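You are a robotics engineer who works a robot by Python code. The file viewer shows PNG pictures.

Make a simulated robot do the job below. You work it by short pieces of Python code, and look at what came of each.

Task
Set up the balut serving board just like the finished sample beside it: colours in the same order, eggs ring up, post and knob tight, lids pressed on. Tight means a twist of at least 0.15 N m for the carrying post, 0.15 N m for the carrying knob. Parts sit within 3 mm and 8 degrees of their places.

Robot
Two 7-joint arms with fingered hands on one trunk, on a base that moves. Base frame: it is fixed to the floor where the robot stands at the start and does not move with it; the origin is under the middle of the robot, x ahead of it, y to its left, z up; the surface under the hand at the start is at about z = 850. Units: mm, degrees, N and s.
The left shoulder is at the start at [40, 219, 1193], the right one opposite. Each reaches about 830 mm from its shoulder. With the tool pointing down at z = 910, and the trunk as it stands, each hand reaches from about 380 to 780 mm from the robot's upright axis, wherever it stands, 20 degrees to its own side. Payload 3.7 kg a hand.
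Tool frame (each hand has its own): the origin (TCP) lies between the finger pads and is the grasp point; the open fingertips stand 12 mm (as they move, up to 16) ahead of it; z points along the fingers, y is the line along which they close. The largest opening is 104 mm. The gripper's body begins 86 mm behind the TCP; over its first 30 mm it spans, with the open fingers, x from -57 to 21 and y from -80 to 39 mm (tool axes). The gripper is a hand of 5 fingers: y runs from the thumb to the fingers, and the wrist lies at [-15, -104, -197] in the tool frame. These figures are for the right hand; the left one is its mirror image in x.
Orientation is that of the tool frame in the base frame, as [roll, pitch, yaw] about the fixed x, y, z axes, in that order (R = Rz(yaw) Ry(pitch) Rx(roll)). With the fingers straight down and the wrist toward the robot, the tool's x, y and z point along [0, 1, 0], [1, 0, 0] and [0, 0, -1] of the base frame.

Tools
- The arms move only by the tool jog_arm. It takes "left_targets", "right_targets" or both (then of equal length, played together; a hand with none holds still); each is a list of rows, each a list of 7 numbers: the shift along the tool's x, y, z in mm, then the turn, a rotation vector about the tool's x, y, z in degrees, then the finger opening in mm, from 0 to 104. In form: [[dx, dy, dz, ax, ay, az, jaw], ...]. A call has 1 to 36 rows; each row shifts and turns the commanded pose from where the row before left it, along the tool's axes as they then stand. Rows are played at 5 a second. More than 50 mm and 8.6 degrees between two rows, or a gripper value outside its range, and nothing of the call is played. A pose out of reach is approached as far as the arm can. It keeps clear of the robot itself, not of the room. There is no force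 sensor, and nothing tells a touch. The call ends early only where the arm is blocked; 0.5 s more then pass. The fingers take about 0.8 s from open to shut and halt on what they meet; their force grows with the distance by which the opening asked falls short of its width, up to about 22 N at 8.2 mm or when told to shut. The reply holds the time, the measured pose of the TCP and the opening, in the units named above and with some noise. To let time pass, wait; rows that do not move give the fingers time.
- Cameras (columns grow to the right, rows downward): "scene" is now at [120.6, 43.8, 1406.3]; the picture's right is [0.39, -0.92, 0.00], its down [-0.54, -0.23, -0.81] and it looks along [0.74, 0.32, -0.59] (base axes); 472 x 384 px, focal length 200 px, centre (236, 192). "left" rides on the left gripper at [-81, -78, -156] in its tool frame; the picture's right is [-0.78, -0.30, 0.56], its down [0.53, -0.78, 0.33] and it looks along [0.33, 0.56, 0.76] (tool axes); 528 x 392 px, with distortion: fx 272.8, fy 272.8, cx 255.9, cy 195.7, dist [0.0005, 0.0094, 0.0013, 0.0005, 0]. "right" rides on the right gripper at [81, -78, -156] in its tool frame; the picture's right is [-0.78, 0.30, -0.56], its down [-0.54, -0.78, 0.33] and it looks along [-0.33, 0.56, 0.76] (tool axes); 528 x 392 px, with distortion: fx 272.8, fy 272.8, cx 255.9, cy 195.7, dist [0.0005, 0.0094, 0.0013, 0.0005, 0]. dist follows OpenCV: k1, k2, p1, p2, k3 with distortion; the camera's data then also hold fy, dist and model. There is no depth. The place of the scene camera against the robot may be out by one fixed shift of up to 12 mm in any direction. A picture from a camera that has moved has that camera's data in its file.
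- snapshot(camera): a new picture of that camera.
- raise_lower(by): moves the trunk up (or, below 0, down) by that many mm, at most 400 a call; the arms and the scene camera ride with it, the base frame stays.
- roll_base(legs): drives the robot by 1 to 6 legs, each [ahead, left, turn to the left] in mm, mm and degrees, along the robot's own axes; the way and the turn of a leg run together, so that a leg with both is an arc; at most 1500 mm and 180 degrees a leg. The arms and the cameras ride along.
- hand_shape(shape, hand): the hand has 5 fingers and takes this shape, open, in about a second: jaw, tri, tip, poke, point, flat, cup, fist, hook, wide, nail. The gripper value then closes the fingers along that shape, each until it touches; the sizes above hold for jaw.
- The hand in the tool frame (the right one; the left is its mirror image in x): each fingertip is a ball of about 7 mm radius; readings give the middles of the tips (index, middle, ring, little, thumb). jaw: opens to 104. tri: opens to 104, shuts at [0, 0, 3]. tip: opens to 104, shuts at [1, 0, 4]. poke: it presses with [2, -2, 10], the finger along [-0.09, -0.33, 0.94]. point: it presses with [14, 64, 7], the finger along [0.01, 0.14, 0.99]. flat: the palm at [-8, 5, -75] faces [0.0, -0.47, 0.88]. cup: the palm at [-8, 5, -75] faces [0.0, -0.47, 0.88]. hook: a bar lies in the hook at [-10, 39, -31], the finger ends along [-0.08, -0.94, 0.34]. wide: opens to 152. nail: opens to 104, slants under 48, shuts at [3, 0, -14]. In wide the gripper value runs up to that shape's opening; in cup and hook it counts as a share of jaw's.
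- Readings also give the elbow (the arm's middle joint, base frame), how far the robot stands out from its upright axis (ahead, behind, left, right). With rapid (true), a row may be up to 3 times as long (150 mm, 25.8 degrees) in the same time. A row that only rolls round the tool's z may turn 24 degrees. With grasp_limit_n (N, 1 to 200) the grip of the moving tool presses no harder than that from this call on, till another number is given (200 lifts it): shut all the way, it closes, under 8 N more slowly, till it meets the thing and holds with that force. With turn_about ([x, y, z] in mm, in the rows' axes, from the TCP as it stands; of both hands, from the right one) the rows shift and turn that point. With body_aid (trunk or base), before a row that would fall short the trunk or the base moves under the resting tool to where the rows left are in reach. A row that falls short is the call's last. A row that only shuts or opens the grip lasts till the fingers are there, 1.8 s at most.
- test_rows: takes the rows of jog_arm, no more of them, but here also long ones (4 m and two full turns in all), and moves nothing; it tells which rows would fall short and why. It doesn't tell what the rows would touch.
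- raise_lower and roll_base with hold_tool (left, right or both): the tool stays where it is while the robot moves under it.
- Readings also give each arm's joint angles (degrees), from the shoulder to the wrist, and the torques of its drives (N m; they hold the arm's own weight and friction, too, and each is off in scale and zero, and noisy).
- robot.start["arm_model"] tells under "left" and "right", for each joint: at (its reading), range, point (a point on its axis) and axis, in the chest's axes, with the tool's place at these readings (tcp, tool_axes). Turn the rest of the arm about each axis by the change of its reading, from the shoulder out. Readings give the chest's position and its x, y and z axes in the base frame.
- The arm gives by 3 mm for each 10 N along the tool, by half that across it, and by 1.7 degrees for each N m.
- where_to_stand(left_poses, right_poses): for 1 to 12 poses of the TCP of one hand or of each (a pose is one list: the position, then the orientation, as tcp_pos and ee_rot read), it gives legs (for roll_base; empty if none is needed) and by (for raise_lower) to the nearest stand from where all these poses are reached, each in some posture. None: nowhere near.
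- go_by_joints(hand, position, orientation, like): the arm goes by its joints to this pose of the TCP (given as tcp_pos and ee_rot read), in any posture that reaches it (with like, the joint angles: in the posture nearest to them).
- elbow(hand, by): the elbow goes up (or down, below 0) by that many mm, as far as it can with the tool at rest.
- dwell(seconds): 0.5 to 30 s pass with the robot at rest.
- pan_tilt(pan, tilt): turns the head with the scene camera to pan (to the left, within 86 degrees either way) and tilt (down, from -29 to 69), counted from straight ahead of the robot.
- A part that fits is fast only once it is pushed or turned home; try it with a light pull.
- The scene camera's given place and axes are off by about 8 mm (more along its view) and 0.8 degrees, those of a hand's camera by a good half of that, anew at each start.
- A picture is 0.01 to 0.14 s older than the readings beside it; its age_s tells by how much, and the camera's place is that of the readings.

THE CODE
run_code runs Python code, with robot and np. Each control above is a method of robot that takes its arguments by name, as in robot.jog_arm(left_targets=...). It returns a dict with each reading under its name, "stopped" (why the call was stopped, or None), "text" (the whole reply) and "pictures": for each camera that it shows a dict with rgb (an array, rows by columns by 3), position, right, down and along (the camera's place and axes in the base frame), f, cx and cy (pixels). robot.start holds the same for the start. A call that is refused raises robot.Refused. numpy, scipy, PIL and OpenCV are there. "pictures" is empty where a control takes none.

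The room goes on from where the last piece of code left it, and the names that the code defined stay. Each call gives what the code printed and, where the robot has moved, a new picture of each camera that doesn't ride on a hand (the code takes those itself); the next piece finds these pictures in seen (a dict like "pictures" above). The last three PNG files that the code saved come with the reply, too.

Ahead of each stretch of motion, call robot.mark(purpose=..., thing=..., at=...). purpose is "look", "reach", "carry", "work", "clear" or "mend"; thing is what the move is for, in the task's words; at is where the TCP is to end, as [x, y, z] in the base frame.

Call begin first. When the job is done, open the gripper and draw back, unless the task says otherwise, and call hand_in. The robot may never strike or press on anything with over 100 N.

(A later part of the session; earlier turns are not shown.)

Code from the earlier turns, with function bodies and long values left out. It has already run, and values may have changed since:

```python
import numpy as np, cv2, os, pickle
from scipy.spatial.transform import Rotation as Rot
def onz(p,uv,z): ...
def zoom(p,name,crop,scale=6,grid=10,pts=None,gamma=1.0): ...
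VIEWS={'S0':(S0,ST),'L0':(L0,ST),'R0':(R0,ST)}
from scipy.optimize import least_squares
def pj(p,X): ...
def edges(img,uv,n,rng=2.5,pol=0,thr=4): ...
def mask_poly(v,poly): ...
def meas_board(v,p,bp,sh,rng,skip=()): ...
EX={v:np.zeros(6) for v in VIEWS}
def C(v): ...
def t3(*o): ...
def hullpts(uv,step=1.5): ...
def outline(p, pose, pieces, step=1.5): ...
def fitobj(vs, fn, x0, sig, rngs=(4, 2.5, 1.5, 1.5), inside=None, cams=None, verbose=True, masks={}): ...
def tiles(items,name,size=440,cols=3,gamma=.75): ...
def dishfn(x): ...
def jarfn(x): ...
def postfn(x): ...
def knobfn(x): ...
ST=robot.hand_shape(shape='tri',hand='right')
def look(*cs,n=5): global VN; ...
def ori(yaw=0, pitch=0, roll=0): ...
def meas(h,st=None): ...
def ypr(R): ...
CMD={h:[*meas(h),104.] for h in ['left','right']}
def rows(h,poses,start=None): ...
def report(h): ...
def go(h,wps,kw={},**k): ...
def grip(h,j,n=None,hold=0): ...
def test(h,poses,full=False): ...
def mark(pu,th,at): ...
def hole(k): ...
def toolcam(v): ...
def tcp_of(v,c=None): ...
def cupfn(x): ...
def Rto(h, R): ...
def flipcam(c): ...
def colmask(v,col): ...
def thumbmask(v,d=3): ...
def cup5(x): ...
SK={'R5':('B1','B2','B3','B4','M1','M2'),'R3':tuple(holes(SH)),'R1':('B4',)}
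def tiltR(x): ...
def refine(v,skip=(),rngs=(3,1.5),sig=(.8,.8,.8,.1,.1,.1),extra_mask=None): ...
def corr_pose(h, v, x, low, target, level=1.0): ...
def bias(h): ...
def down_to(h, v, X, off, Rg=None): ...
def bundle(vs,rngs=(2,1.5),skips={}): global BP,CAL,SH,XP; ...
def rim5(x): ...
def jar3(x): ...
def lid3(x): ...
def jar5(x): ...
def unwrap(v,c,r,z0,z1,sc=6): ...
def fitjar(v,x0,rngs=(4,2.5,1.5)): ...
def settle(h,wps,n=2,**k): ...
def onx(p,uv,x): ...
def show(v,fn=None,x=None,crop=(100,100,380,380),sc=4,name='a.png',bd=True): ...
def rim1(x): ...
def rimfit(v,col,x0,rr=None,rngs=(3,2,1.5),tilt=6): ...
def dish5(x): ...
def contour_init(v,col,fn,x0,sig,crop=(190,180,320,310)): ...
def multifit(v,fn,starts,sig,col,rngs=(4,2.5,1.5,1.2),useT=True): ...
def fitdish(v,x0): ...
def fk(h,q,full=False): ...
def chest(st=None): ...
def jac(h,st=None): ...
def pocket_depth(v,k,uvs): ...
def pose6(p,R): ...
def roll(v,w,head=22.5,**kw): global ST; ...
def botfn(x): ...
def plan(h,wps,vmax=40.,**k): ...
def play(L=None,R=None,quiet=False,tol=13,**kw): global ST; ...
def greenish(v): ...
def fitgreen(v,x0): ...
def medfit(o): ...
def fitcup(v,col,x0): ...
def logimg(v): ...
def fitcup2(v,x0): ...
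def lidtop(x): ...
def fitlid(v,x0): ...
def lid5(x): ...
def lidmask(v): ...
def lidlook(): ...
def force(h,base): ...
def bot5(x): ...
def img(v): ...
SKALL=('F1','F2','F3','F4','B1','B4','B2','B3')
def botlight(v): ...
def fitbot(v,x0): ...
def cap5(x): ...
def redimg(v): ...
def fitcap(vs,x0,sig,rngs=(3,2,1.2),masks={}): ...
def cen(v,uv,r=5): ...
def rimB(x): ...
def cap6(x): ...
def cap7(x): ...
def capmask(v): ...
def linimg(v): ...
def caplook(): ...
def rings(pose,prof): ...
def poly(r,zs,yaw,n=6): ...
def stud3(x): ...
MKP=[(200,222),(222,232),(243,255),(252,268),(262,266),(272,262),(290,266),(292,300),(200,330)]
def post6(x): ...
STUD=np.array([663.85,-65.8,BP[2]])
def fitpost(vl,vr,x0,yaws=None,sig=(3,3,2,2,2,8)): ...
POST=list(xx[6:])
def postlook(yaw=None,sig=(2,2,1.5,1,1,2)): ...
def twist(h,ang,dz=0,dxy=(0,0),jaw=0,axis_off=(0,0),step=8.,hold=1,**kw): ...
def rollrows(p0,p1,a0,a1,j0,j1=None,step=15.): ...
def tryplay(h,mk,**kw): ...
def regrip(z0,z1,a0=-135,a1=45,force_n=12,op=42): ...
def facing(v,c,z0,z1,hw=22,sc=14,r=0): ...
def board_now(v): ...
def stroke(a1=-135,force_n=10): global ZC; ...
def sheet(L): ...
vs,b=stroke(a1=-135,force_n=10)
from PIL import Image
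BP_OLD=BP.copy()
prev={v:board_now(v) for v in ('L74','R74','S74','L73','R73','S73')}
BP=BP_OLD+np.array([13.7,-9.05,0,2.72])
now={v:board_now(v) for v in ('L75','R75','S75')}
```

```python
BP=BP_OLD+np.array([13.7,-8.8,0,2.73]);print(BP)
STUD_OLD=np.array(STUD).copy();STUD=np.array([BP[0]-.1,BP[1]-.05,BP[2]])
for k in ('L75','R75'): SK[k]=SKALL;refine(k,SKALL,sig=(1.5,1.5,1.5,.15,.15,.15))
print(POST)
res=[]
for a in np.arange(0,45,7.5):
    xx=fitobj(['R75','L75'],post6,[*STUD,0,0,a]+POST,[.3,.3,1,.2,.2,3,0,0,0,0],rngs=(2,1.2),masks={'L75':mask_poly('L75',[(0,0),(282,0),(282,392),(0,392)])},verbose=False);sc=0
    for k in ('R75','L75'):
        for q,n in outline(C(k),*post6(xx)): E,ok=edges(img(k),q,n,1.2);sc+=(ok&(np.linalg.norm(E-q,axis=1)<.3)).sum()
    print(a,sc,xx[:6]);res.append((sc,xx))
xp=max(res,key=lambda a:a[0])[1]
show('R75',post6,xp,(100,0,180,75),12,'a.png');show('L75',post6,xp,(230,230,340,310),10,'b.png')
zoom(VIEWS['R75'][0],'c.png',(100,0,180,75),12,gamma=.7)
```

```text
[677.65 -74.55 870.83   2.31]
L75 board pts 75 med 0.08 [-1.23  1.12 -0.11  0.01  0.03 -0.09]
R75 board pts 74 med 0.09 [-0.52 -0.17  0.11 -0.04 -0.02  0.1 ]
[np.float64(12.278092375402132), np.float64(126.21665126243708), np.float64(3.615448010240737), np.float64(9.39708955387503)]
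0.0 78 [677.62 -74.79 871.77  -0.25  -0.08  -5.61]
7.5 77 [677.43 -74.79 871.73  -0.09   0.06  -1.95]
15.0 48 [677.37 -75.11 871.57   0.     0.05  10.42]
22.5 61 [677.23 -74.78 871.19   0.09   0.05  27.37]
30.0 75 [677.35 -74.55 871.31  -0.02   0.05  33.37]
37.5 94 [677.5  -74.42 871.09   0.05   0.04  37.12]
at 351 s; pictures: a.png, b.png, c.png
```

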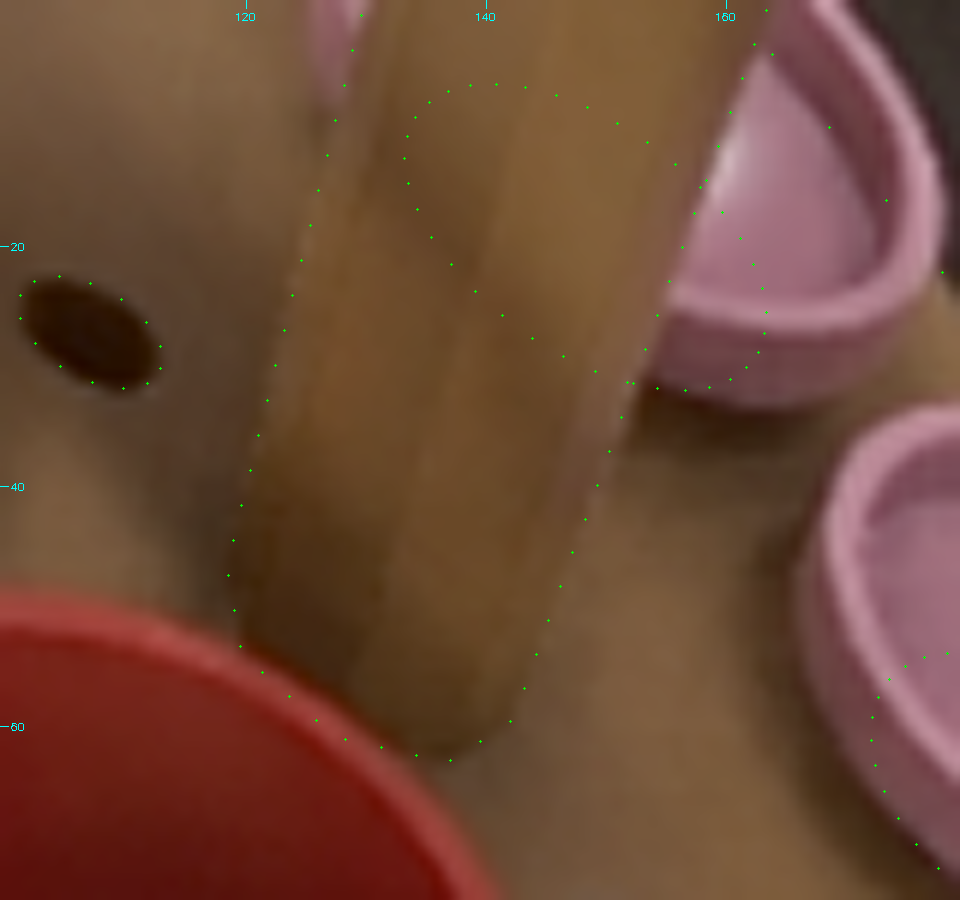

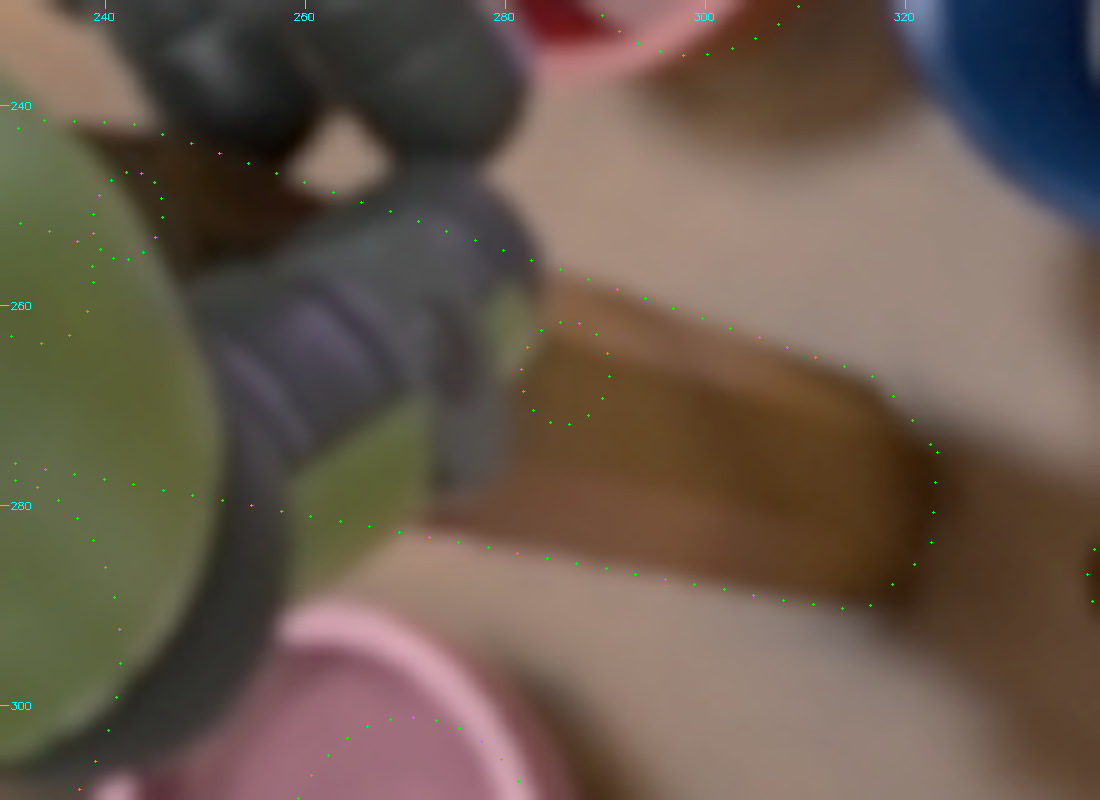

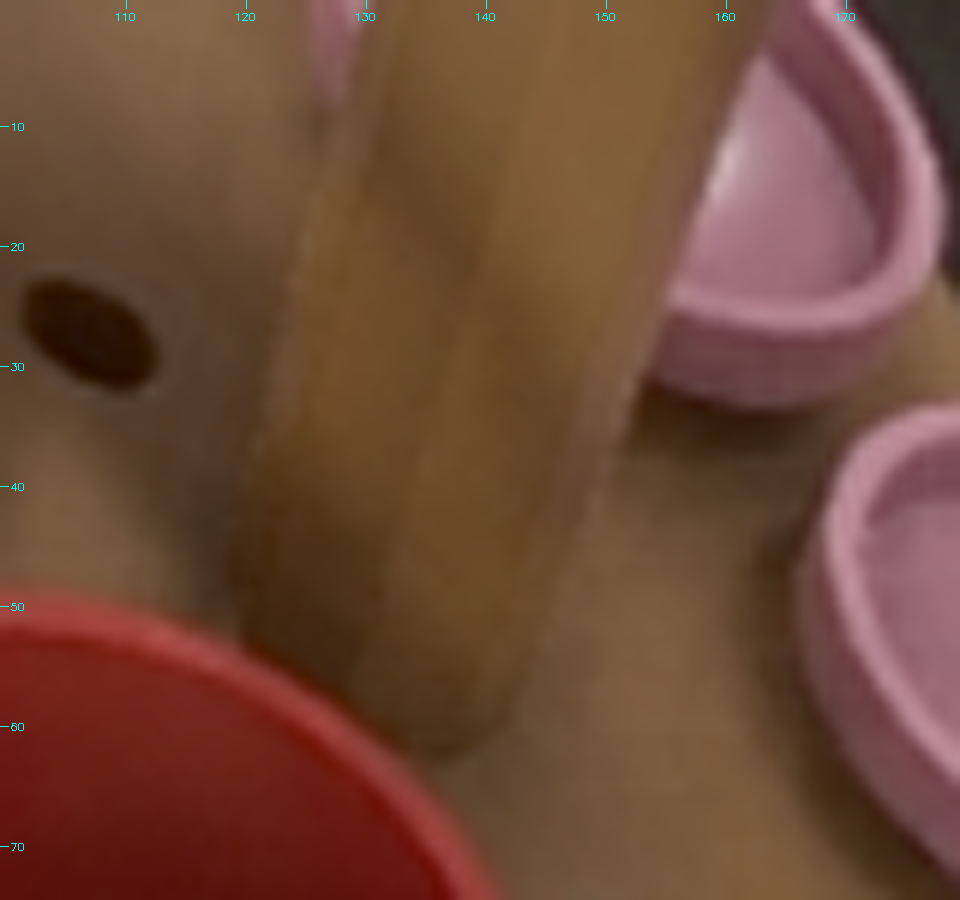

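```python
for v in ('L71','L72','L73','L74'):
    t,R=tcp_of(v);print(v,t,ypr(R),R.T@(np.r_[STUD_OLD[:2],t[2]]-t))
t,R=tcp_of('L75');print(t,R.T@(np.r_[STUD[:2],t[2]]-t),meas('left')[0],CMD['left'][0])
```

```text
L71 [662.25 -66.38 987.82] [-134.91    0.34    0.49] [ 0.72 -1.54 -0.  ]
L72 [664.24 -65.31 986.17] [-134.78    0.12    0.23] [0.07 0.62 0.  ]
L73 [662.7  -65.77 986.38] [-134.98    0.24    0.02] [ 0.84 -0.79 -0.  ]
L74 [663.03 -65.46 986.02] [-134.65    0.04    0.19] [ 0.82 -0.34  0.  ]
[663.01 -65.76 983.38] [16.54 -3.99  0.07] [665.78 -65.58 983.8 ] [665.  -65.9 979.5]
at 351 s; pictures: none, as the robot has not moved
```

```python
pc=np.array([STUD[0]+1.3,STUD[1]-.3,981.])
mark('mend','carrying post',pc)
p,Rg,_=CMD['left']
play(L=[(p,Rg,44)],quiet=True)
play(L=rollrows(p,pc,-135,-102,44,step=12),quiet=True)
tq0=list(ST['left_joint torques'])
grip('left',0,20)
tq1=list(ST['left_joint torques'])
vs=look('left','right')
for k in vs: SK[k]=SKALL;refine(k,SKALL,sig=(1.5,1.5,1.5,.15,.15,.15))
t,R=tcp_of(vs[0]);print(vs,t,R.T@(np.r_[STUD[:2],t[2]]-t),tq0,tq1,board_now(vs[1]))
zoom(VIEWS[vs[0]][0],'a.png',(200,190,370,320),6)
```

```text
Traceback (most recent call last):
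  File "code114", line 5, in <module>
    play(L=rollrows(p,pc,-135,-102,44,step=12),quiet=True)
    ~~~~^^^^^^^^^^^^^^^^^^^^^^^^^^^^^^^^^^^^^^^^^^^^^^^^^^
  File "code54", line 9, in play
    ST=robot.jog_arm(**{h+'_targets':rows(h,x[i:i+36]) for h,x in d.items()},**kw)
Refused: row 2 steps farther than a row can; nothing moved
at 353 s; pictures: scene
```

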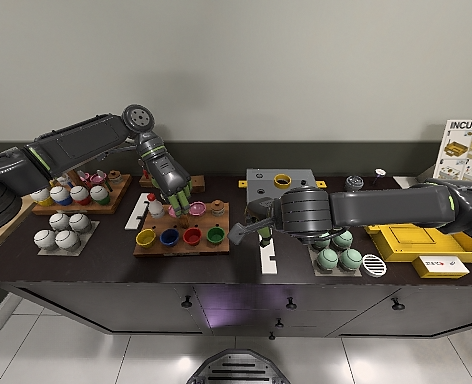

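```python
p,Rg,_=CMD['left']
play(L=rollrows(p,pc,-135,-103,44,step=8),quiet=True)
tq0=list(ST['left_joint torques'])
grip('left',0,20)
tq1=list(ST['left_joint torques'])
vs=look('left','right')
for k in vs: SK[k]=SKALL;refine(k,SKALL,sig=(1.5,1.5,1.5,.15,.15,.15))
t,R=tcp_of(vs[0]);print(vs,t,R.T@(np.r_[STUD[:2],t[2]]-t),tq0,tq1,board_now(vs[1]))
zoom(VIEWS[vs[0]][0],'a.png',(200,190,370,320),6)
```

```text
1 rows, t 355.8 trunk [-430.0, 41.0]
left meas [678.67 -76.54 984.8 ] [-103.     0.3    0. ] cmd [678.85 -74.9  981.  ] [-103.   -0.    0.] open 19.4 J [87.1, 45.3, -88.1, 83.8, 122.4, -74.6, -69.3]
tips [[-8.7, 12.8, 2.5], [8.4, 12.7, 4.0], [25.4, -6.4, -57.3], [36.4, -7.5, -64.2], [-0.8, -19.1, 1.6]]
L76 board pts 68 med 0.10 [-1.04  0.38  0.54  0.03 -0.01 -0.02]
R76 board pts 75 med 0.07 [-0.8  -0.13  0.31 -0.04 -0.02  0.1 ]
['L76', 'R76'] [676.72 -76.84 984.5 ] [ 0.3  -2.37 -0.01] [11.78, 0.38, 5.36, 0.2, 0.69, 0.17, 0.05] [11.28, 0.38, 5.29, -0.14, 0.62, 0.18, 0.0] [ 0.87 -0.08 -0.14]
at 356 s; pictures: scene, a.png
```

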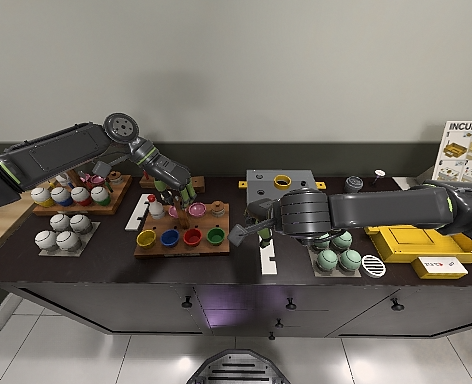

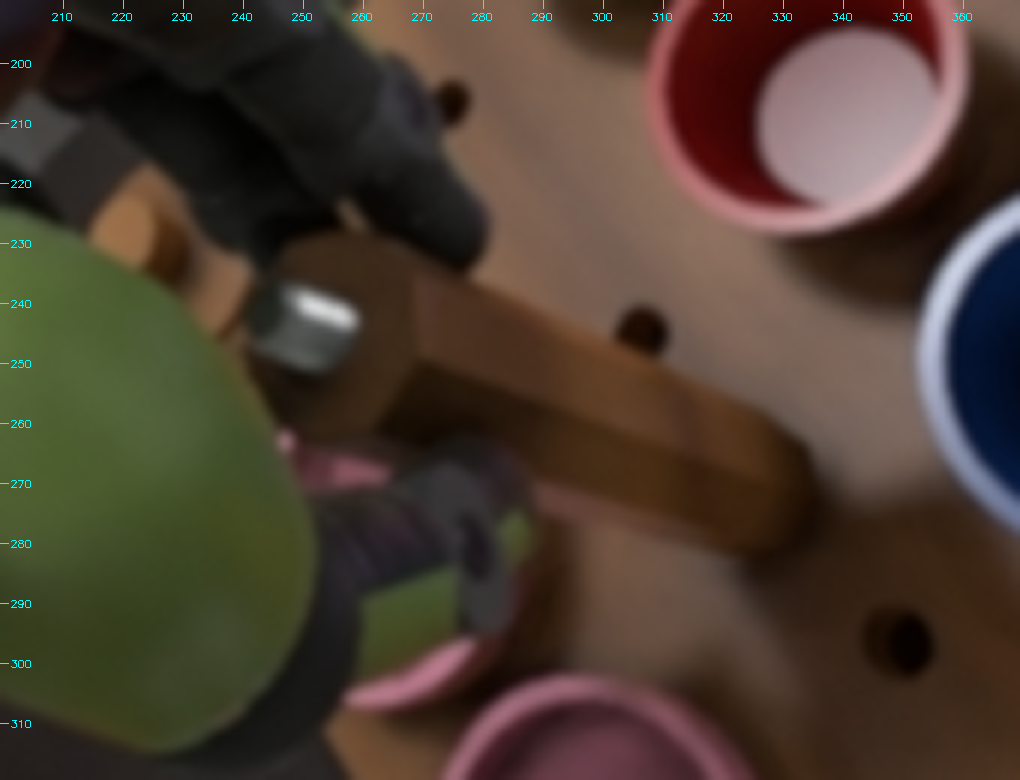

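```python
mark('work','carrying post',pc)
def postyaw(vl,vr,a0):
    out=[]
    for a in a0+np.arange(-30,16,7.5):
        xx=fitobj([vr,vl],post6,[*STUD,0,0,a]+POST,[.5,.5,.6,.2,.2,3,0,0,0,0],rngs=(2,1.2),masks={vl:mask_poly(vl,MKP)},verbose=False);sc=0
        for k in (vr,vl):
            for q,n in outline(C(k),*post6(xx)): E,ok=edges(img(k),q,n,1.2);sc+=(ok&(np.linalg.norm(E-q,axis=1)<.3)).sum()
        out.append((sc,xx))
    out.sort(key=lambda a:-a[0]);print([(s,np.round(x[[2,5]],1)) for s,x in out[:3]]);return out[0][1]
x76=postyaw('L76','R76',37)
twist('left',-20,step=5,hold=0)
tq2=list(ST['left_joint torques']);print(tq1,tq2,ST['left_fingertips'])
vs=look('left','right','scene');print(board_now(vs[1]),board_now(vs[2]))
for k in vs[:2]: SK[k]=SKALL;refine(k,SKALL,sig=(1.5,1.5,1.5,.15,.15,.15))
t,R=tcp_of(vs[0]);print(vs,t,ypr(R),R.T@(np.r_[STUD[:2],t[2]]-t))
x77=postyaw(vs[0],vs[1],37)
zoom(VIEWS[vs[0]][0],'a.png',(200,190,370,320),6)
im=np.hstack([cv2.resize(VIEWS[k][0]['rgb'][0:75,100:180],None,fx=7,fy=7,interpolation=cv2.INTER_CUBIC) for k in ('R76',vs[1])]);Image.fromarray((255*(im/255.)**.7).astype(np.uint8)).save('b.png')
```

```text
[(np.int64(130), array([870.7,  36.9])), (np.int64(113), array([870.6,  43.1])), (np.int64(106), array([870.8,  31.6]))]
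4 rows, t 357.1 trunk [-430.0, 41.0]
left meas [678.8  -76.49 985.3 ] [-122.8    0.3    0.1] cmd [678.85 -74.9  981.  ] [-123.   -0.    0.] open 15.0 J [86.2, 38.5, -86.1, 74.4, 123.8, -88.4, -87.2]
[11.28, 0.38, 5.29, -0.14, 0.62, 0.18, 0.0] [12.0, 0.48, 4.2, 0.79, 0.57, -1.11, -0.02] [[-7.9, 14.5, 3.5], [9.3, 11.5, 3.2], [24.9, -5.4, -65.3], [36.3, -6.0, -69.9], [-4.9, -18.4, 3.4]]
[ 0.53  0.72 -0.05] [ 0.21 -0.47 -0.03]
L77 board pts 54 med 0.09 [-0.81  1.54 -0.15  0.09  0.01  0.01]
R77 board pts 74 med 0.09 [-0.41 -0.54 -0.07 -0.05 -0.01  0.02]
['L77', 'R77', 'S77'] [677.4  -77.   985.06] [-122.77    0.33    0.12] [-1.17 -2.09 -0.01]
[(np.int64(119), array([870.5,  44.3])), (np.int64(111), array([870.5,  33. ])), (np.int64(110), array([870.8,  45.1]))]
at 357 s; pictures: scene, a.png, b.png
```

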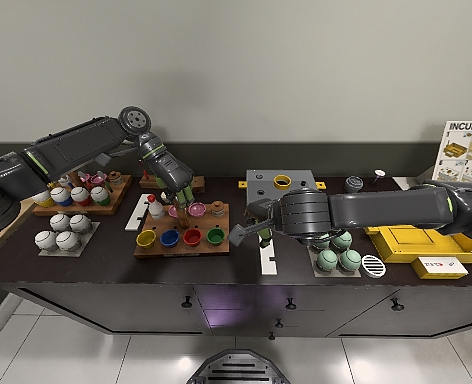

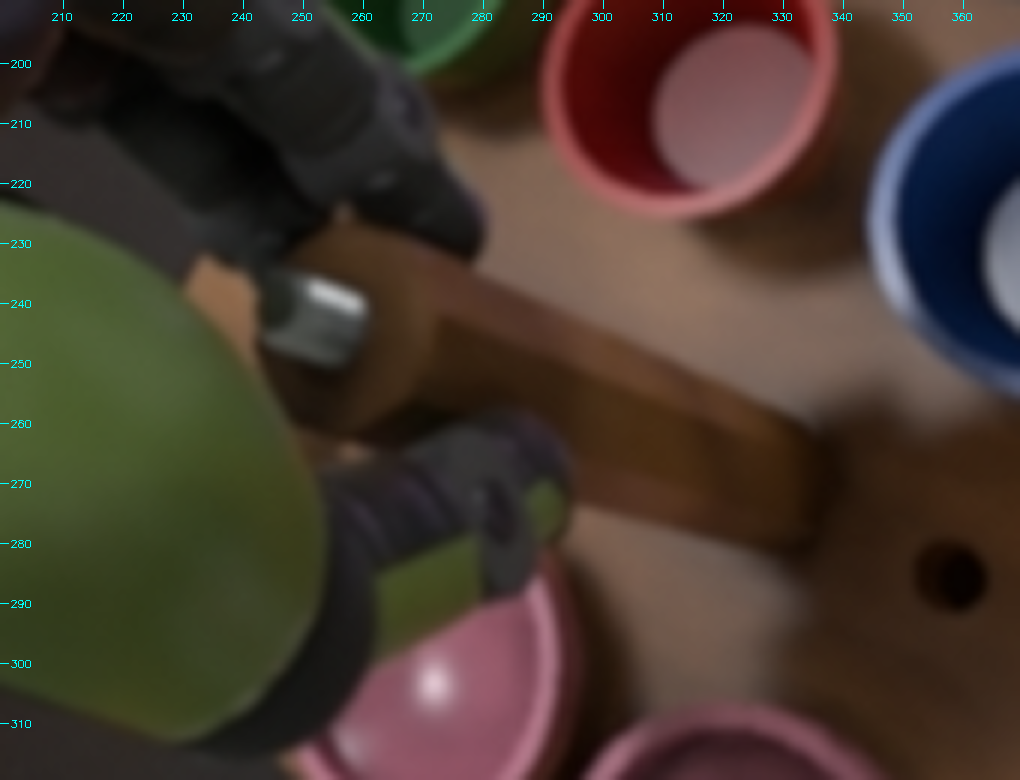

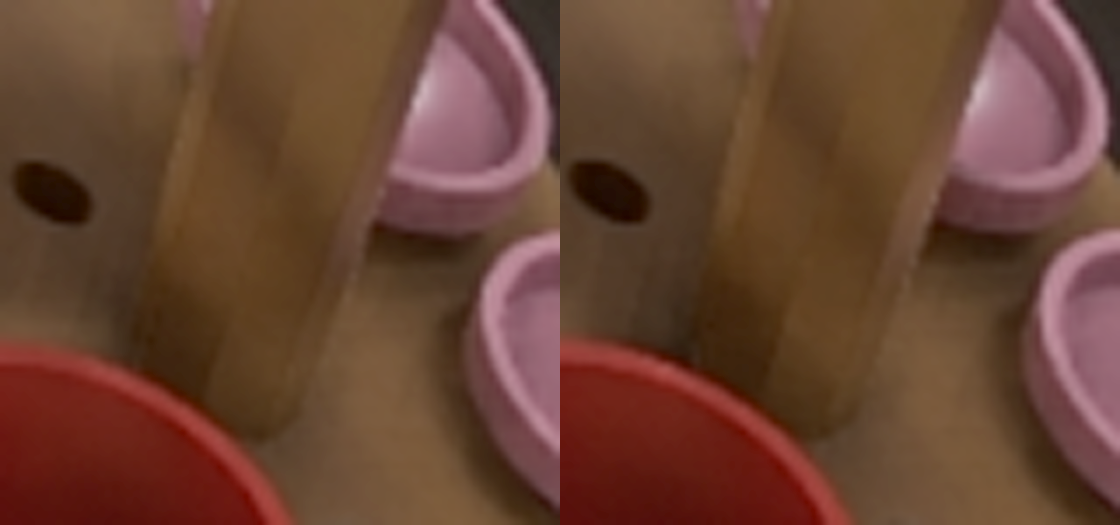

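```python
EG0=np.array([(682,258),(681,317),(620,260),(620,320)],float)
ims=[]
for v in ('L1','R5','R8','L45','L50','L58'):
    c=C(v);P=np.array([[a,b,z] for a in (590,715) for b in (228,350) for z in (846,920)],float);uv=pj(c,P)
    x0,y0=np.maximum(uv.min(0),0).astype(int);x1,y1=uv.max(0).astype(int);print(v,c['position'],x0,y0,x1,y1)
    a=VIEWS[v][0]['rgb'][y0:y1,x0:x1]
    if a.size==0: continue
    s=min(420/a.shape[1],420/a.shape[0]);a=cv2.resize(a,None,fx=s,fy=s,interpolation=cv2.INTER_CUBIC);o=np.zeros((420,420,3),np.uint8);o[:a.shape[0],:a.shape[1]]=a[:420,:420];cv2.putText(o,v,(5,20),0,.7,(255,255,0),2);ims.append(o)
while len(ims)<6: ims.append(np.zeros((420,420,3),np.uint8))
Image.fromarray(np.vstack([np.hstack(ims[:3]),np.hstack(ims[3:])])).save('a.png')
```

```text
L1 [ 467.41  219.36 1261.25] 266 145 390 268
R5 [ 498.76   76.75 1069.76] 0 0 189 74
R8 [ 505.39  188.27 1091.08] 0 0 245 200
L45 [ 667.84  314.84 1146.28] 384 233 882 736
L50 [ 556.38  313.4  1073.67] 383 0 1079 349
L58 [ 695.73   63.09 1173.33] 170 219 304 358
at 357 s; pictures: a.png
```

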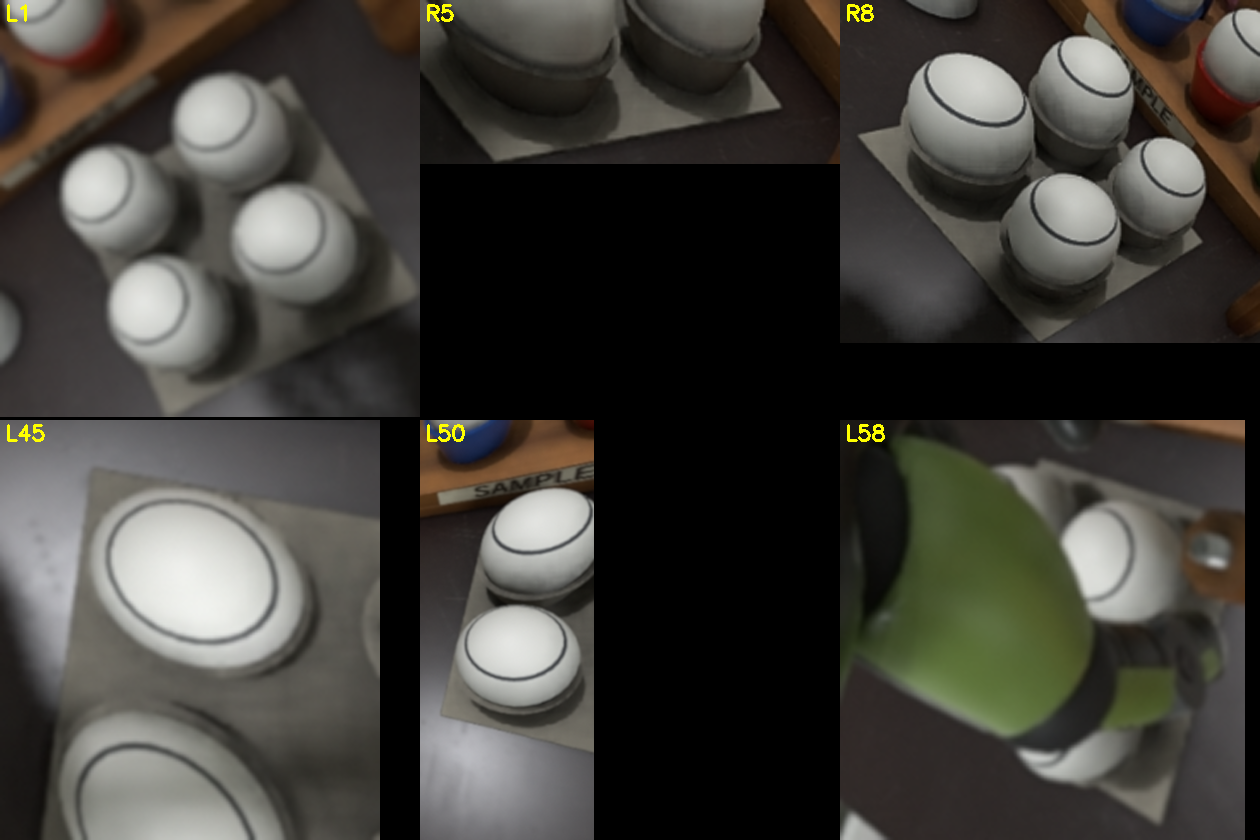

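```python
from scipy.ndimage import map_coordinates
def ringpts(x,n=72):
    a=np.linspace(0,2*np.pi,n,endpoint=False);Rm=Rot.from_rotvec(np.radians([x[3],x[4],0])).as_matrix()
    return np.array(x[:3])+np.c_[x[5]*np.cos(a),x[5]*np.sin(a),0*a]@Rm.T
def darkline(v,q,n,rng):
    g=VIEWS[v][0]['rgb'].astype(float).mean(2);s=np.arange(-rng-2,rng+2.01,.25);Q=q[:,None]+s[None,:,None]*n[:,None];t=np.c_[-n[:,1],n[:,0]]
    pr=sum(map_coordinates(g,[(Q+k*t[:,None])[...,1],(Q+k*t[:,None])[...,0]],order=3,mode='nearest') for k in (-.7,0,.7))/3
    d=8;r=np.minimum(pr[:,:-2*d],pr[:,2*d:])-pr[:,d:-d];r2=(pr[:,:-2*d]+pr[:,2*d:])/2-pr[:,d:-d];ss=s[d:-d];i=r2.argmax(1);k=np.arange(len(q))
    ok=(r[k,i]>10)&(i>0)&(i<len(ss)-1)&(np.minimum(pr[k,i],pr[k,i+2*d])>60)&(q[:,0]>3)&(q[:,1]>3)&(q[:,0]<g.shape[1]-4)&(q[:,1]<g.shape[0]-4)
    return q+ss[i][:,None]*n,ok
def fitring(vs,x0,sig,rngs=(5,3,1.5,1.5),masks={},verbose=True,ret=False):
    x=np.array(x0,float);x0=x.copy();sig=np.array(sig,float);fr=sig>0;cs={v:C(v) for v in vs}
    for rng in rngs:
        M=[]
        for v in vs:
            q=pj(cs[v],ringpts(x));t=np.roll(q,-1,0)-np.roll(q,1,0);n=np.c_[t[:,1],-t[:,0]];n/=np.linalg.norm(n,axis=1)[:,None];E,ok=darkline(v,q,n,rng)
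            if v in masks: k=np.clip(np.round(E).astype(int),0,[527,391]);ok&=~(masks[v][k[:,1],k[:,0]]>0)
            if ok.any(): M.append((v,E,n,ok))
        raw=lambda xx:np.concatenate([((pj(cs[v],ringpts(xx))-E)*n).sum(1)[ok] for v,E,n,ok in M])
        def f(y):
            xx=x.copy();xx[fr]=y;e=raw(xx);return np.r_[np.sign(e)*np.sqrt(np.log1p((e/max(.35,rng/4))**2)),(y-x0[fr])/sig[fr]]
        so=least_squares(f,x[fr],max_nfev=20);x[fr]=so.x
    if verbose: print(x,[(v,int(ok.sum())) for v,E,n,ok in M],'med %.2f'%np.median(abs(raw(x))))
    return x
def ring_t(x): return (list(x[:5]),[([(x[5],0),(x[5],.01)],True)])
ER=[];it=[]
for e,vs in zip(EG0,(['L1','R8','L58'],['L1','R8','L50','L45'],['L1','R8'],['L1','R8','L50','L45'])):
    x=fitring(vs,[*e,905,0,0,16],[4,4,4,5,5,2]);ER.append(x);it+=[(v,*ring_t(x)) for v in vs]
tiles(it,'a.png',size=300,cols=5)
```

```text
[682.12 258.09 904.57   2.32  -0.87  17.39] [('L1', 32), ('R8', 39), ('L58', 33)] med 0.04
[684.08 319.73 904.3   -1.59  -1.62  17.4 ] [('L1', 31), ('R8', 40), ('L50', 41), ('L45', 72)] med 0.05
[620.65 259.7  905.62  -0.44  -7.3   17.67] [('L1', 39), ('R8', 39)] med 0.02
[621.9  321.67 903.93  -0.5    0.62  17.36] [('L1', 32), ('R8', 41), ('L50', 53), ('L45', 36)] med 0.02
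at 357 s; pictures: a.png
```

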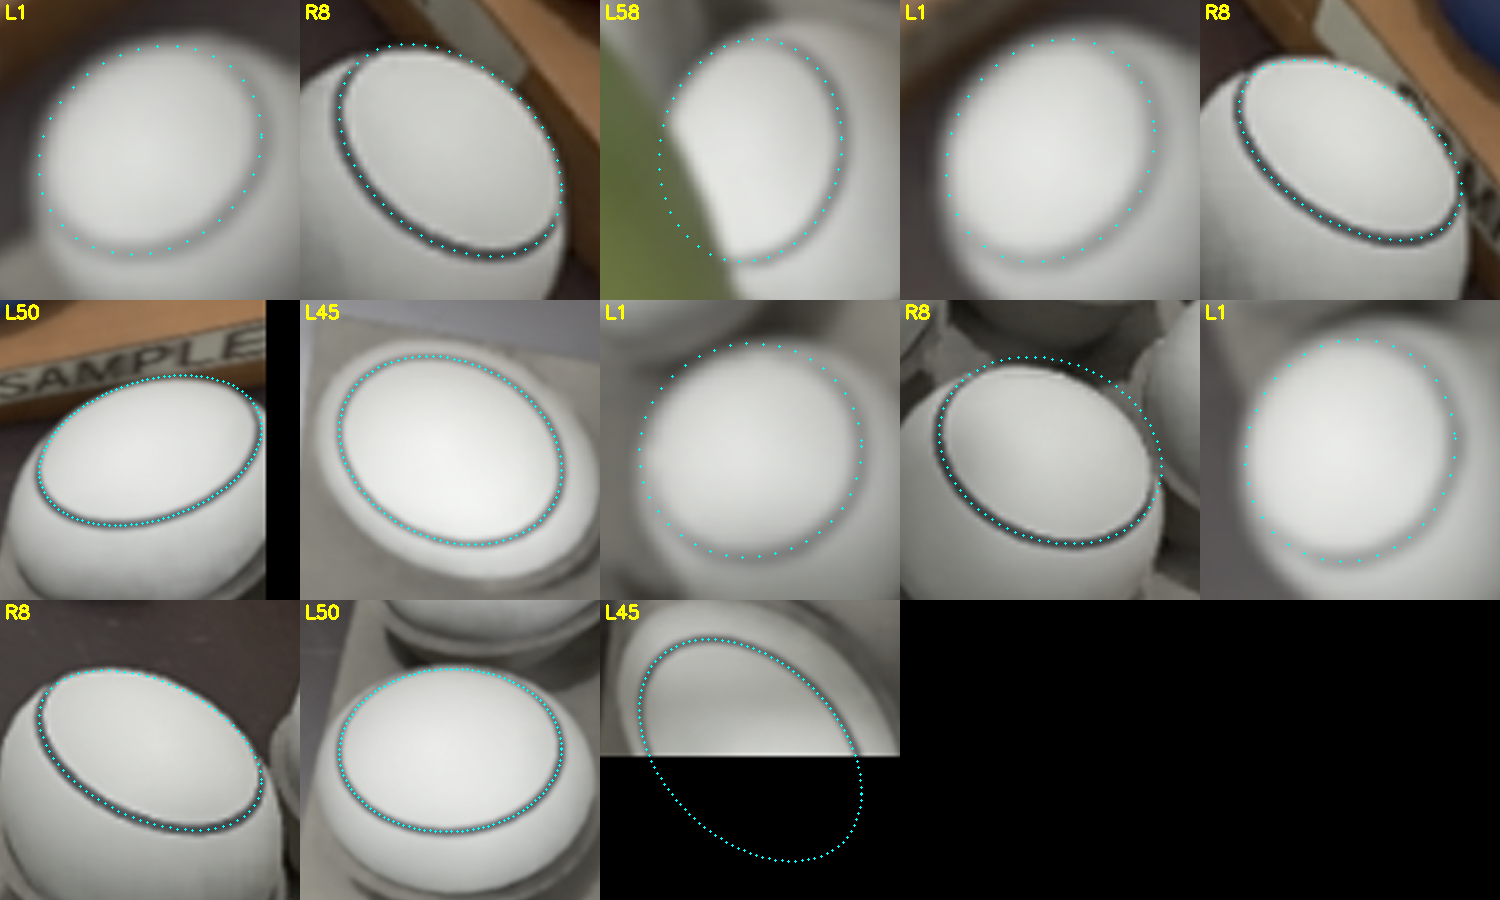

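```python
def egg(x):
    R_,a,b=x[5:8];th=np.radians(np.linspace(-35,90,26));hr=a*np.sqrt(max(1e-3,1-(17.3/R_)**2))
    return x[:5],[([(R_*np.cos(t),(a if t>0 else b)*np.sin(t)-hr) for t in th],True)]
def whitemask(v):
    a=VIEWS[v][0]['rgb'].astype(int);return (a.min(2)>70)&(a.max(2)-a.min(2)<25)
it=[]
for i,vs in ((3,['L50','R8','L45']),(1,['L50','R8','L45']),(0,['R8','L1'])):
    x=fitobj(vs,egg,[*ER[i][:3],0,0,23,26,34],[.5,.5,.3,1,1,2,4,4],rngs=(3,2,1.2),inside=whitemask);it+=[(v,*egg(x)) for v in vs]
    print('ring above equator',x[6]*np.sqrt(1-(17.3/x[5])**2))
tiles(it,'a.png',size=400,cols=4)
zoom(VIEWS['R8'][0],'b.png',(10,10,230,190),6,gamma=.7)
zoom(VIEWS['L50'][0],'c.png',(380,130,528,300),6,gamma=.7)
```

```text
[621.67 322.3  903.99  -2.35  -0.69  23.38  27.7   37.58] n 378 med 0.19 sd [0.16 0.13 0.07 0.38 0.44]
ring above equator 18.634406452718803
[683.59 320.67 903.87  -3.28  -1.35  23.37  28.97  24.53] n 384 med 0.19 sd [0.2  0.16 0.08 0.5  0.62]
ring above equator 19.478141294406303
[681.55 257.98 904.52  -0.96  -0.21  23.15  27.18  33.14] n 131 med 0.17 sd [0.28 0.21 0.21 0.69 0.85]
ring above equator 18.064845271617344
at 357 s; pictures: a.png, b.png, c.png
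```

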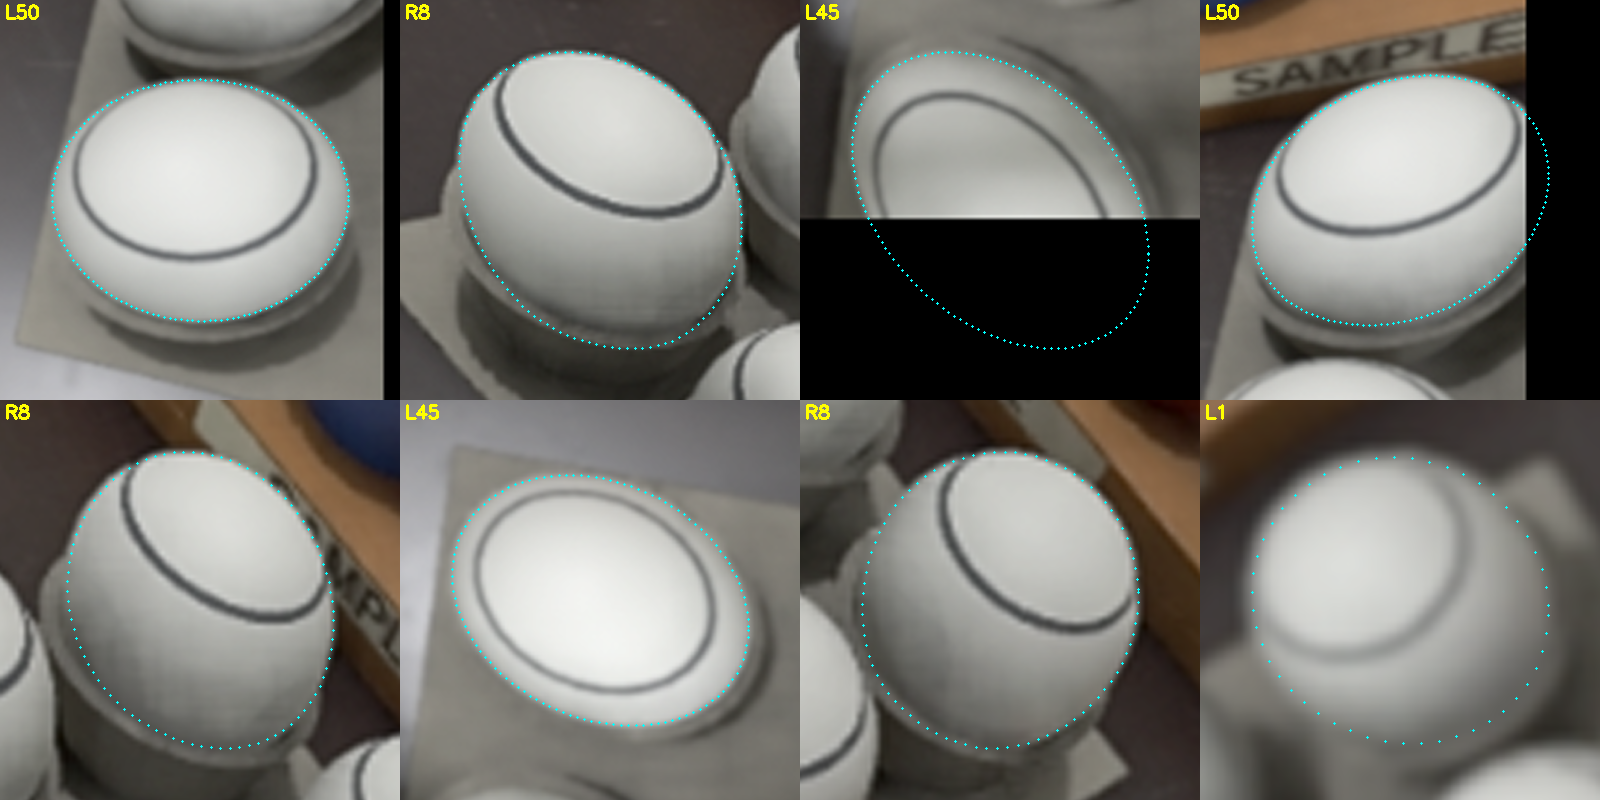

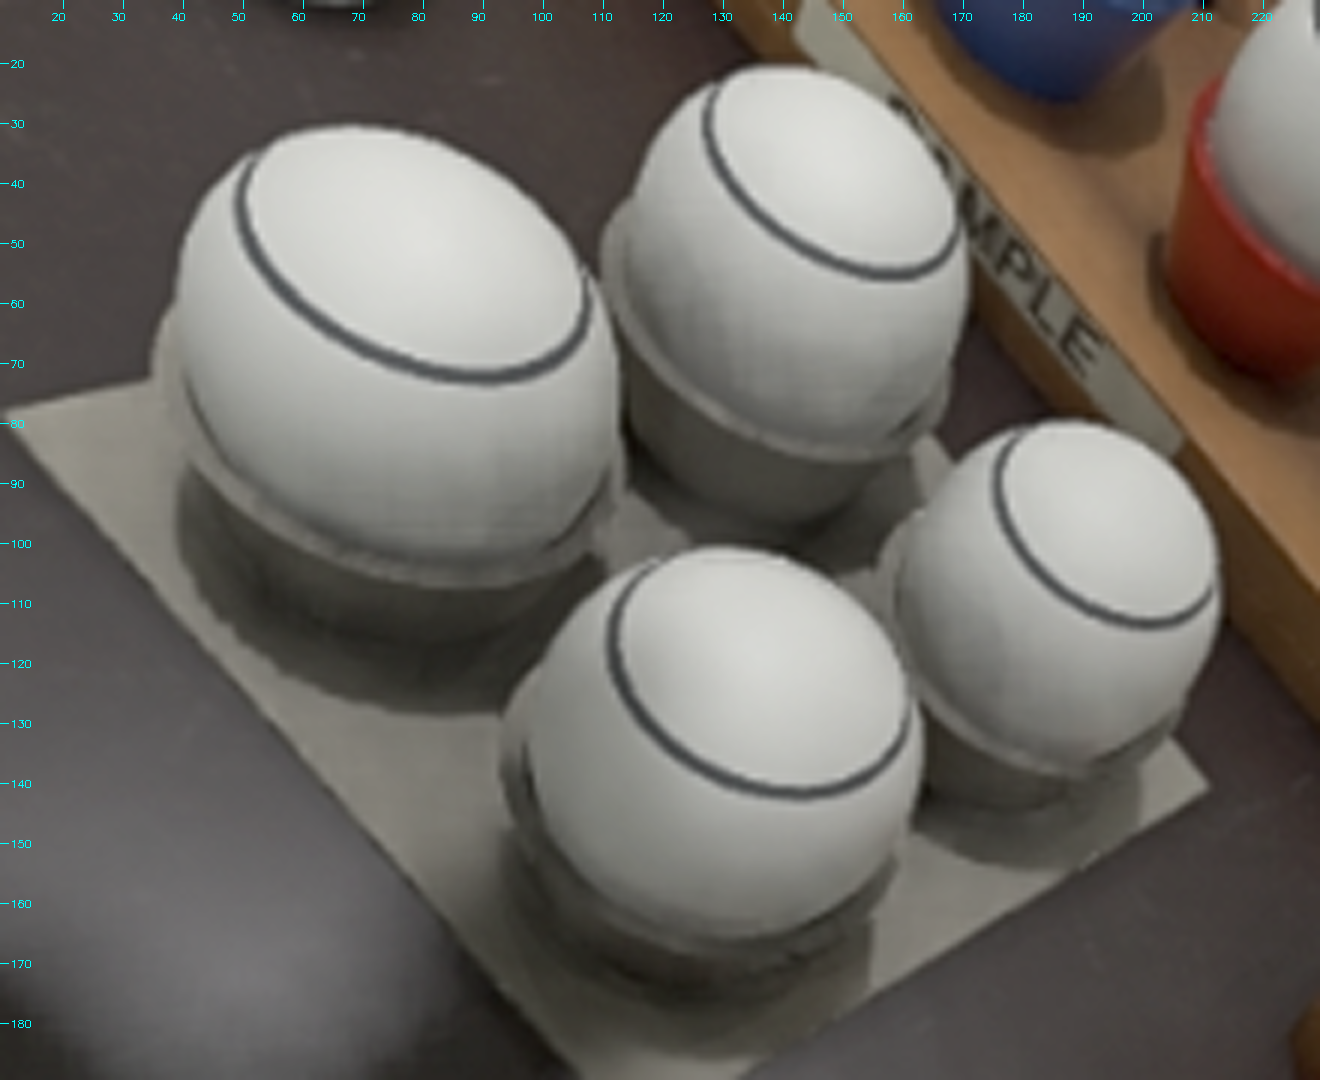

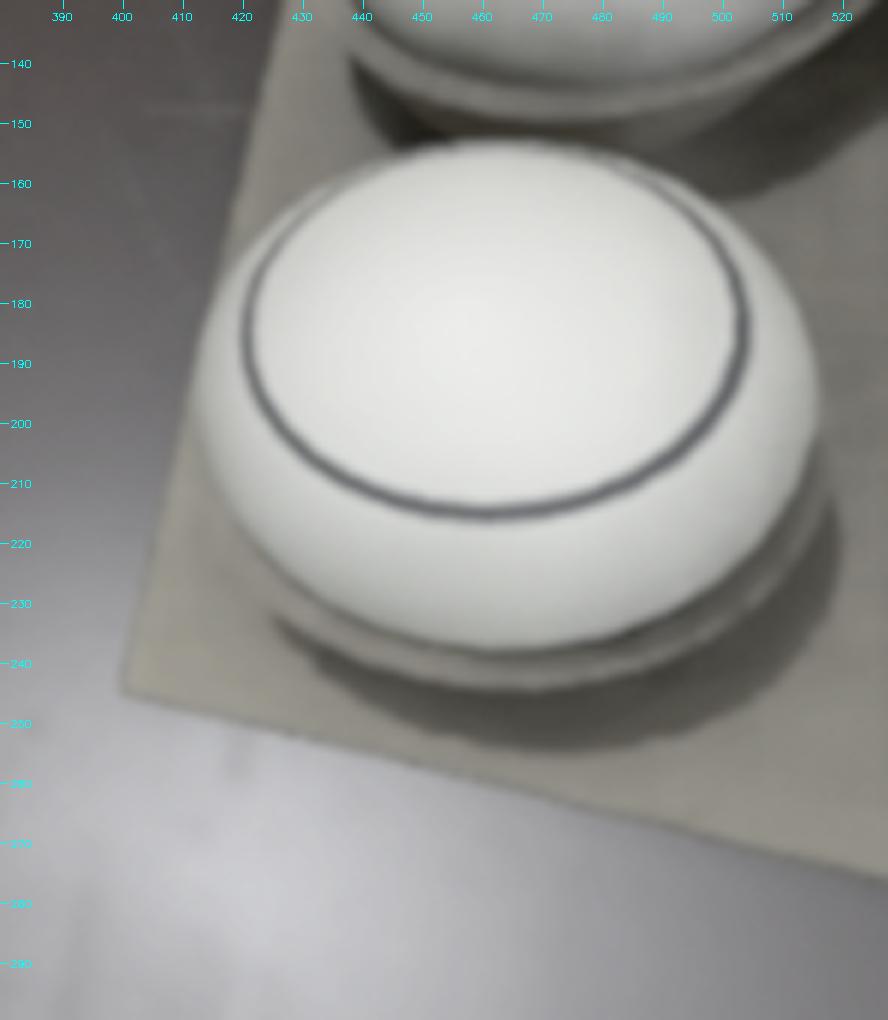

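```python
for z in (868,870,872,874,876,878):
    out=[]
    for v,i,uvs in (('R8',3,[(86,107),(35,70),(45,91),(112,92)]),('R8',1,[(110,51),(150,86),(122,73)]),('R8',2,[(93,133),(133,170)]),('L50',3,[(465,244.5),(430,234),(505,231)])):
        out+=[np.linalg.norm(onz(C(v),uv,z)[:2]-ER[i][:2]) for uv in uvs]
    print(z,np.round(out,1),np.std(out).round(2))
for v in ('L1','L45','L50','R8','L58','L47'):
    print(v,pj(C(v),np.array([[775,w,932] for w in (200,266,332,398,464)],float)).round(0).tolist())
zoom(VIEWS['L1'][0],'a.png',(130,40,400,260),4,gamma=.8)
print([ (k,hole(k).round(1)) for k in ('F1','F2','F3','F4','M1','M2','M3','M4','B1','B2','B3','B4')])
```

```text
868 [21.8 26.9 24.2 25.7 26.7 21.5 20.6 26.3 24.4 25.5 25.3 26. ] 2.06
870 [23.1 26.6 25.  25.4 26.4 22.8 22.1 26.3 25.3 25.9 25.6 26.1] 1.46
872 [24.4 26.4 25.8 25.3 26.3 24.3 23.6 26.3 26.1 26.3 25.8 26.2] 0.92
874 [25.7 26.2 26.7 25.2 26.4 25.8 25.2 26.4 27.  26.7 26.1 26.4] 0.55
876 [27.1 26.2 27.7 25.3 26.6 27.3 26.8 26.5 27.9 27.1 26.4 26.5] 0.67
878 [28.4 26.3 28.6 25.4 26.9 28.9 28.4 26.7 28.8 27.4 26.7 26.7] 1.1
L1 [[328.0, 105.0], [292.0, 131.0], [260.0, 155.0], [231.0, 177.0], [205.0, 197.0]]
L45 [[910.0, 131.0], [586.0, 147.0], [441.0, 153.0], [350.0, 156.0], [285.0, 158.0]]
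L50 [[2293.0, -1058.0], [738.0, -206.0], [485.0, -85.0], [365.0, -34.0], [288.0, -4.0]]
R8 [[300.0, 97.0], [261.0, 45.0], [220.0, -10.0], [175.0, -71.0], [125.0, -139.0]]
L58 [[308.0, 186.0], [258.0, 181.0], [220.0, 177.0], [190.0, 173.0], [165.0, 171.0]]
L47 [[127.0, 278.0], [90.0, 304.0], [59.0, 326.0], [30.0, 346.0], [5.0, 364.0]]
[('F1', array([617.6,  22.1, 870.8])), ('F2', array([620.3, -43.8, 870.8])), ('F3', array([ 622.9, -109.8,  870.8])), ('F4', array([ 625.6, -175.7,  870.8])), ('M1', array([671.5,  24.3, 870.8])), ('M2', array([674.2, -41.7, 870.8])), ('M3', array([ 676.9, -107.6,  870.8])), ('M4', array([ 679.5, -173.6,  870.8])), ('B1', array([727.5,  26.5, 870.8])), ('B2', array([730.1, -39.4, 870.8])), ('B3', array([ 732.8, -105.4,  870.8])), ('B4', array([ 735.5, -171.3,  870.8]))]
at 357 s; pictures: a.png
```

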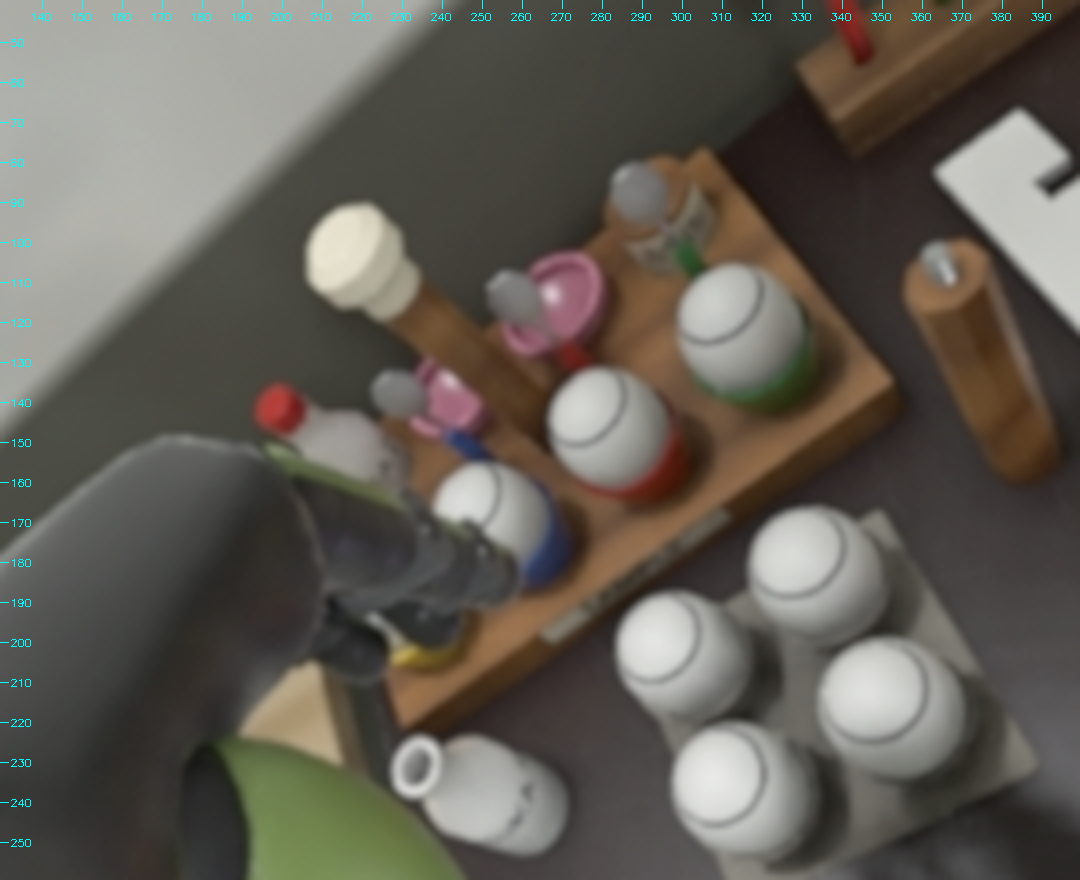

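```python
xs=fitring(['L1','R8'],[780,262,932,0,0,17.4],[8,8,5,1,1,0],rngs=(6,4,2,1.5))
EQ=18.6
EG={'C':np.array([620.3,260,904.2]),'A':np.array([682,258.2,904.2]),'D':np.array([621.8,322,904.]),'B':np.array([683.8,320.2,904.])}
EOFF=np.array([0,-1.2,8.])
def egg_tcp(ring,R,dz=0): return np.array(ring,float)+[0,0,dz-EQ]-R@EOFF
PL=[('C',ori(-45,0,15),'F3',ori(-88,0,15)),('A',ori(-45),'F4',ori(-50)),('D',ori(-45),'F2',ori(35)),('B',ori(0),'F1',ori(0))]
for e,R1,f,R2 in PL:
    test('left',[(egg_tcp(EG[e],R1,130),R1),(egg_tcp(EG[e],R1),R1),(egg_tcp(EG[e],R1,100),R1),(egg_tcp(hole(f)+[0,0,61],R2,60),R2),(egg_tcp(hole(f)+[0,0,61],R2),R2)])
```

```text
[780.38 262.37 932.59   0.    -0.1   17.4 ] [('R8', 7)] med 0.19
left every row is in reach
left fingertips at the last pose, as now bent (base frame): [[616.0, 118.0, 920.0], [630.0, 128.0, 924.0], [621.0, 141.0, 995.0], [630.0, 147.0, 1003.0], [605.0, 148.0, 922.0]]
left every row is in reach
left fingertips at the last pose, as now bent (base frame): [[655.0, 62.0, 922.0], [661.0, 78.0, 922.0], [654.0, 100.0, 991.0], [658.0, 111.0, 996.0], [628.0, 79.0, 923.0]]
left every row is in reach
left fingertips at the last pose, as now bent (base frame): [[605.0, 204.0, 922.0], [589.0, 211.0, 922.0], [567.0, 206.0, 991.0], [556.0, 211.0, 996.0], [585.0, 179.0, 923.0]]
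left every row is in reach
left fingertips at the last pose, as now bent (base frame): [[579.0, 254.0, 922.0], [570.0, 268.0, 922.0], [549.0, 277.0, 991.0], [544.0, 288.0, 996.0], [549.0, 244.0, 923.0]]
at 357 s; pictures: scene
```

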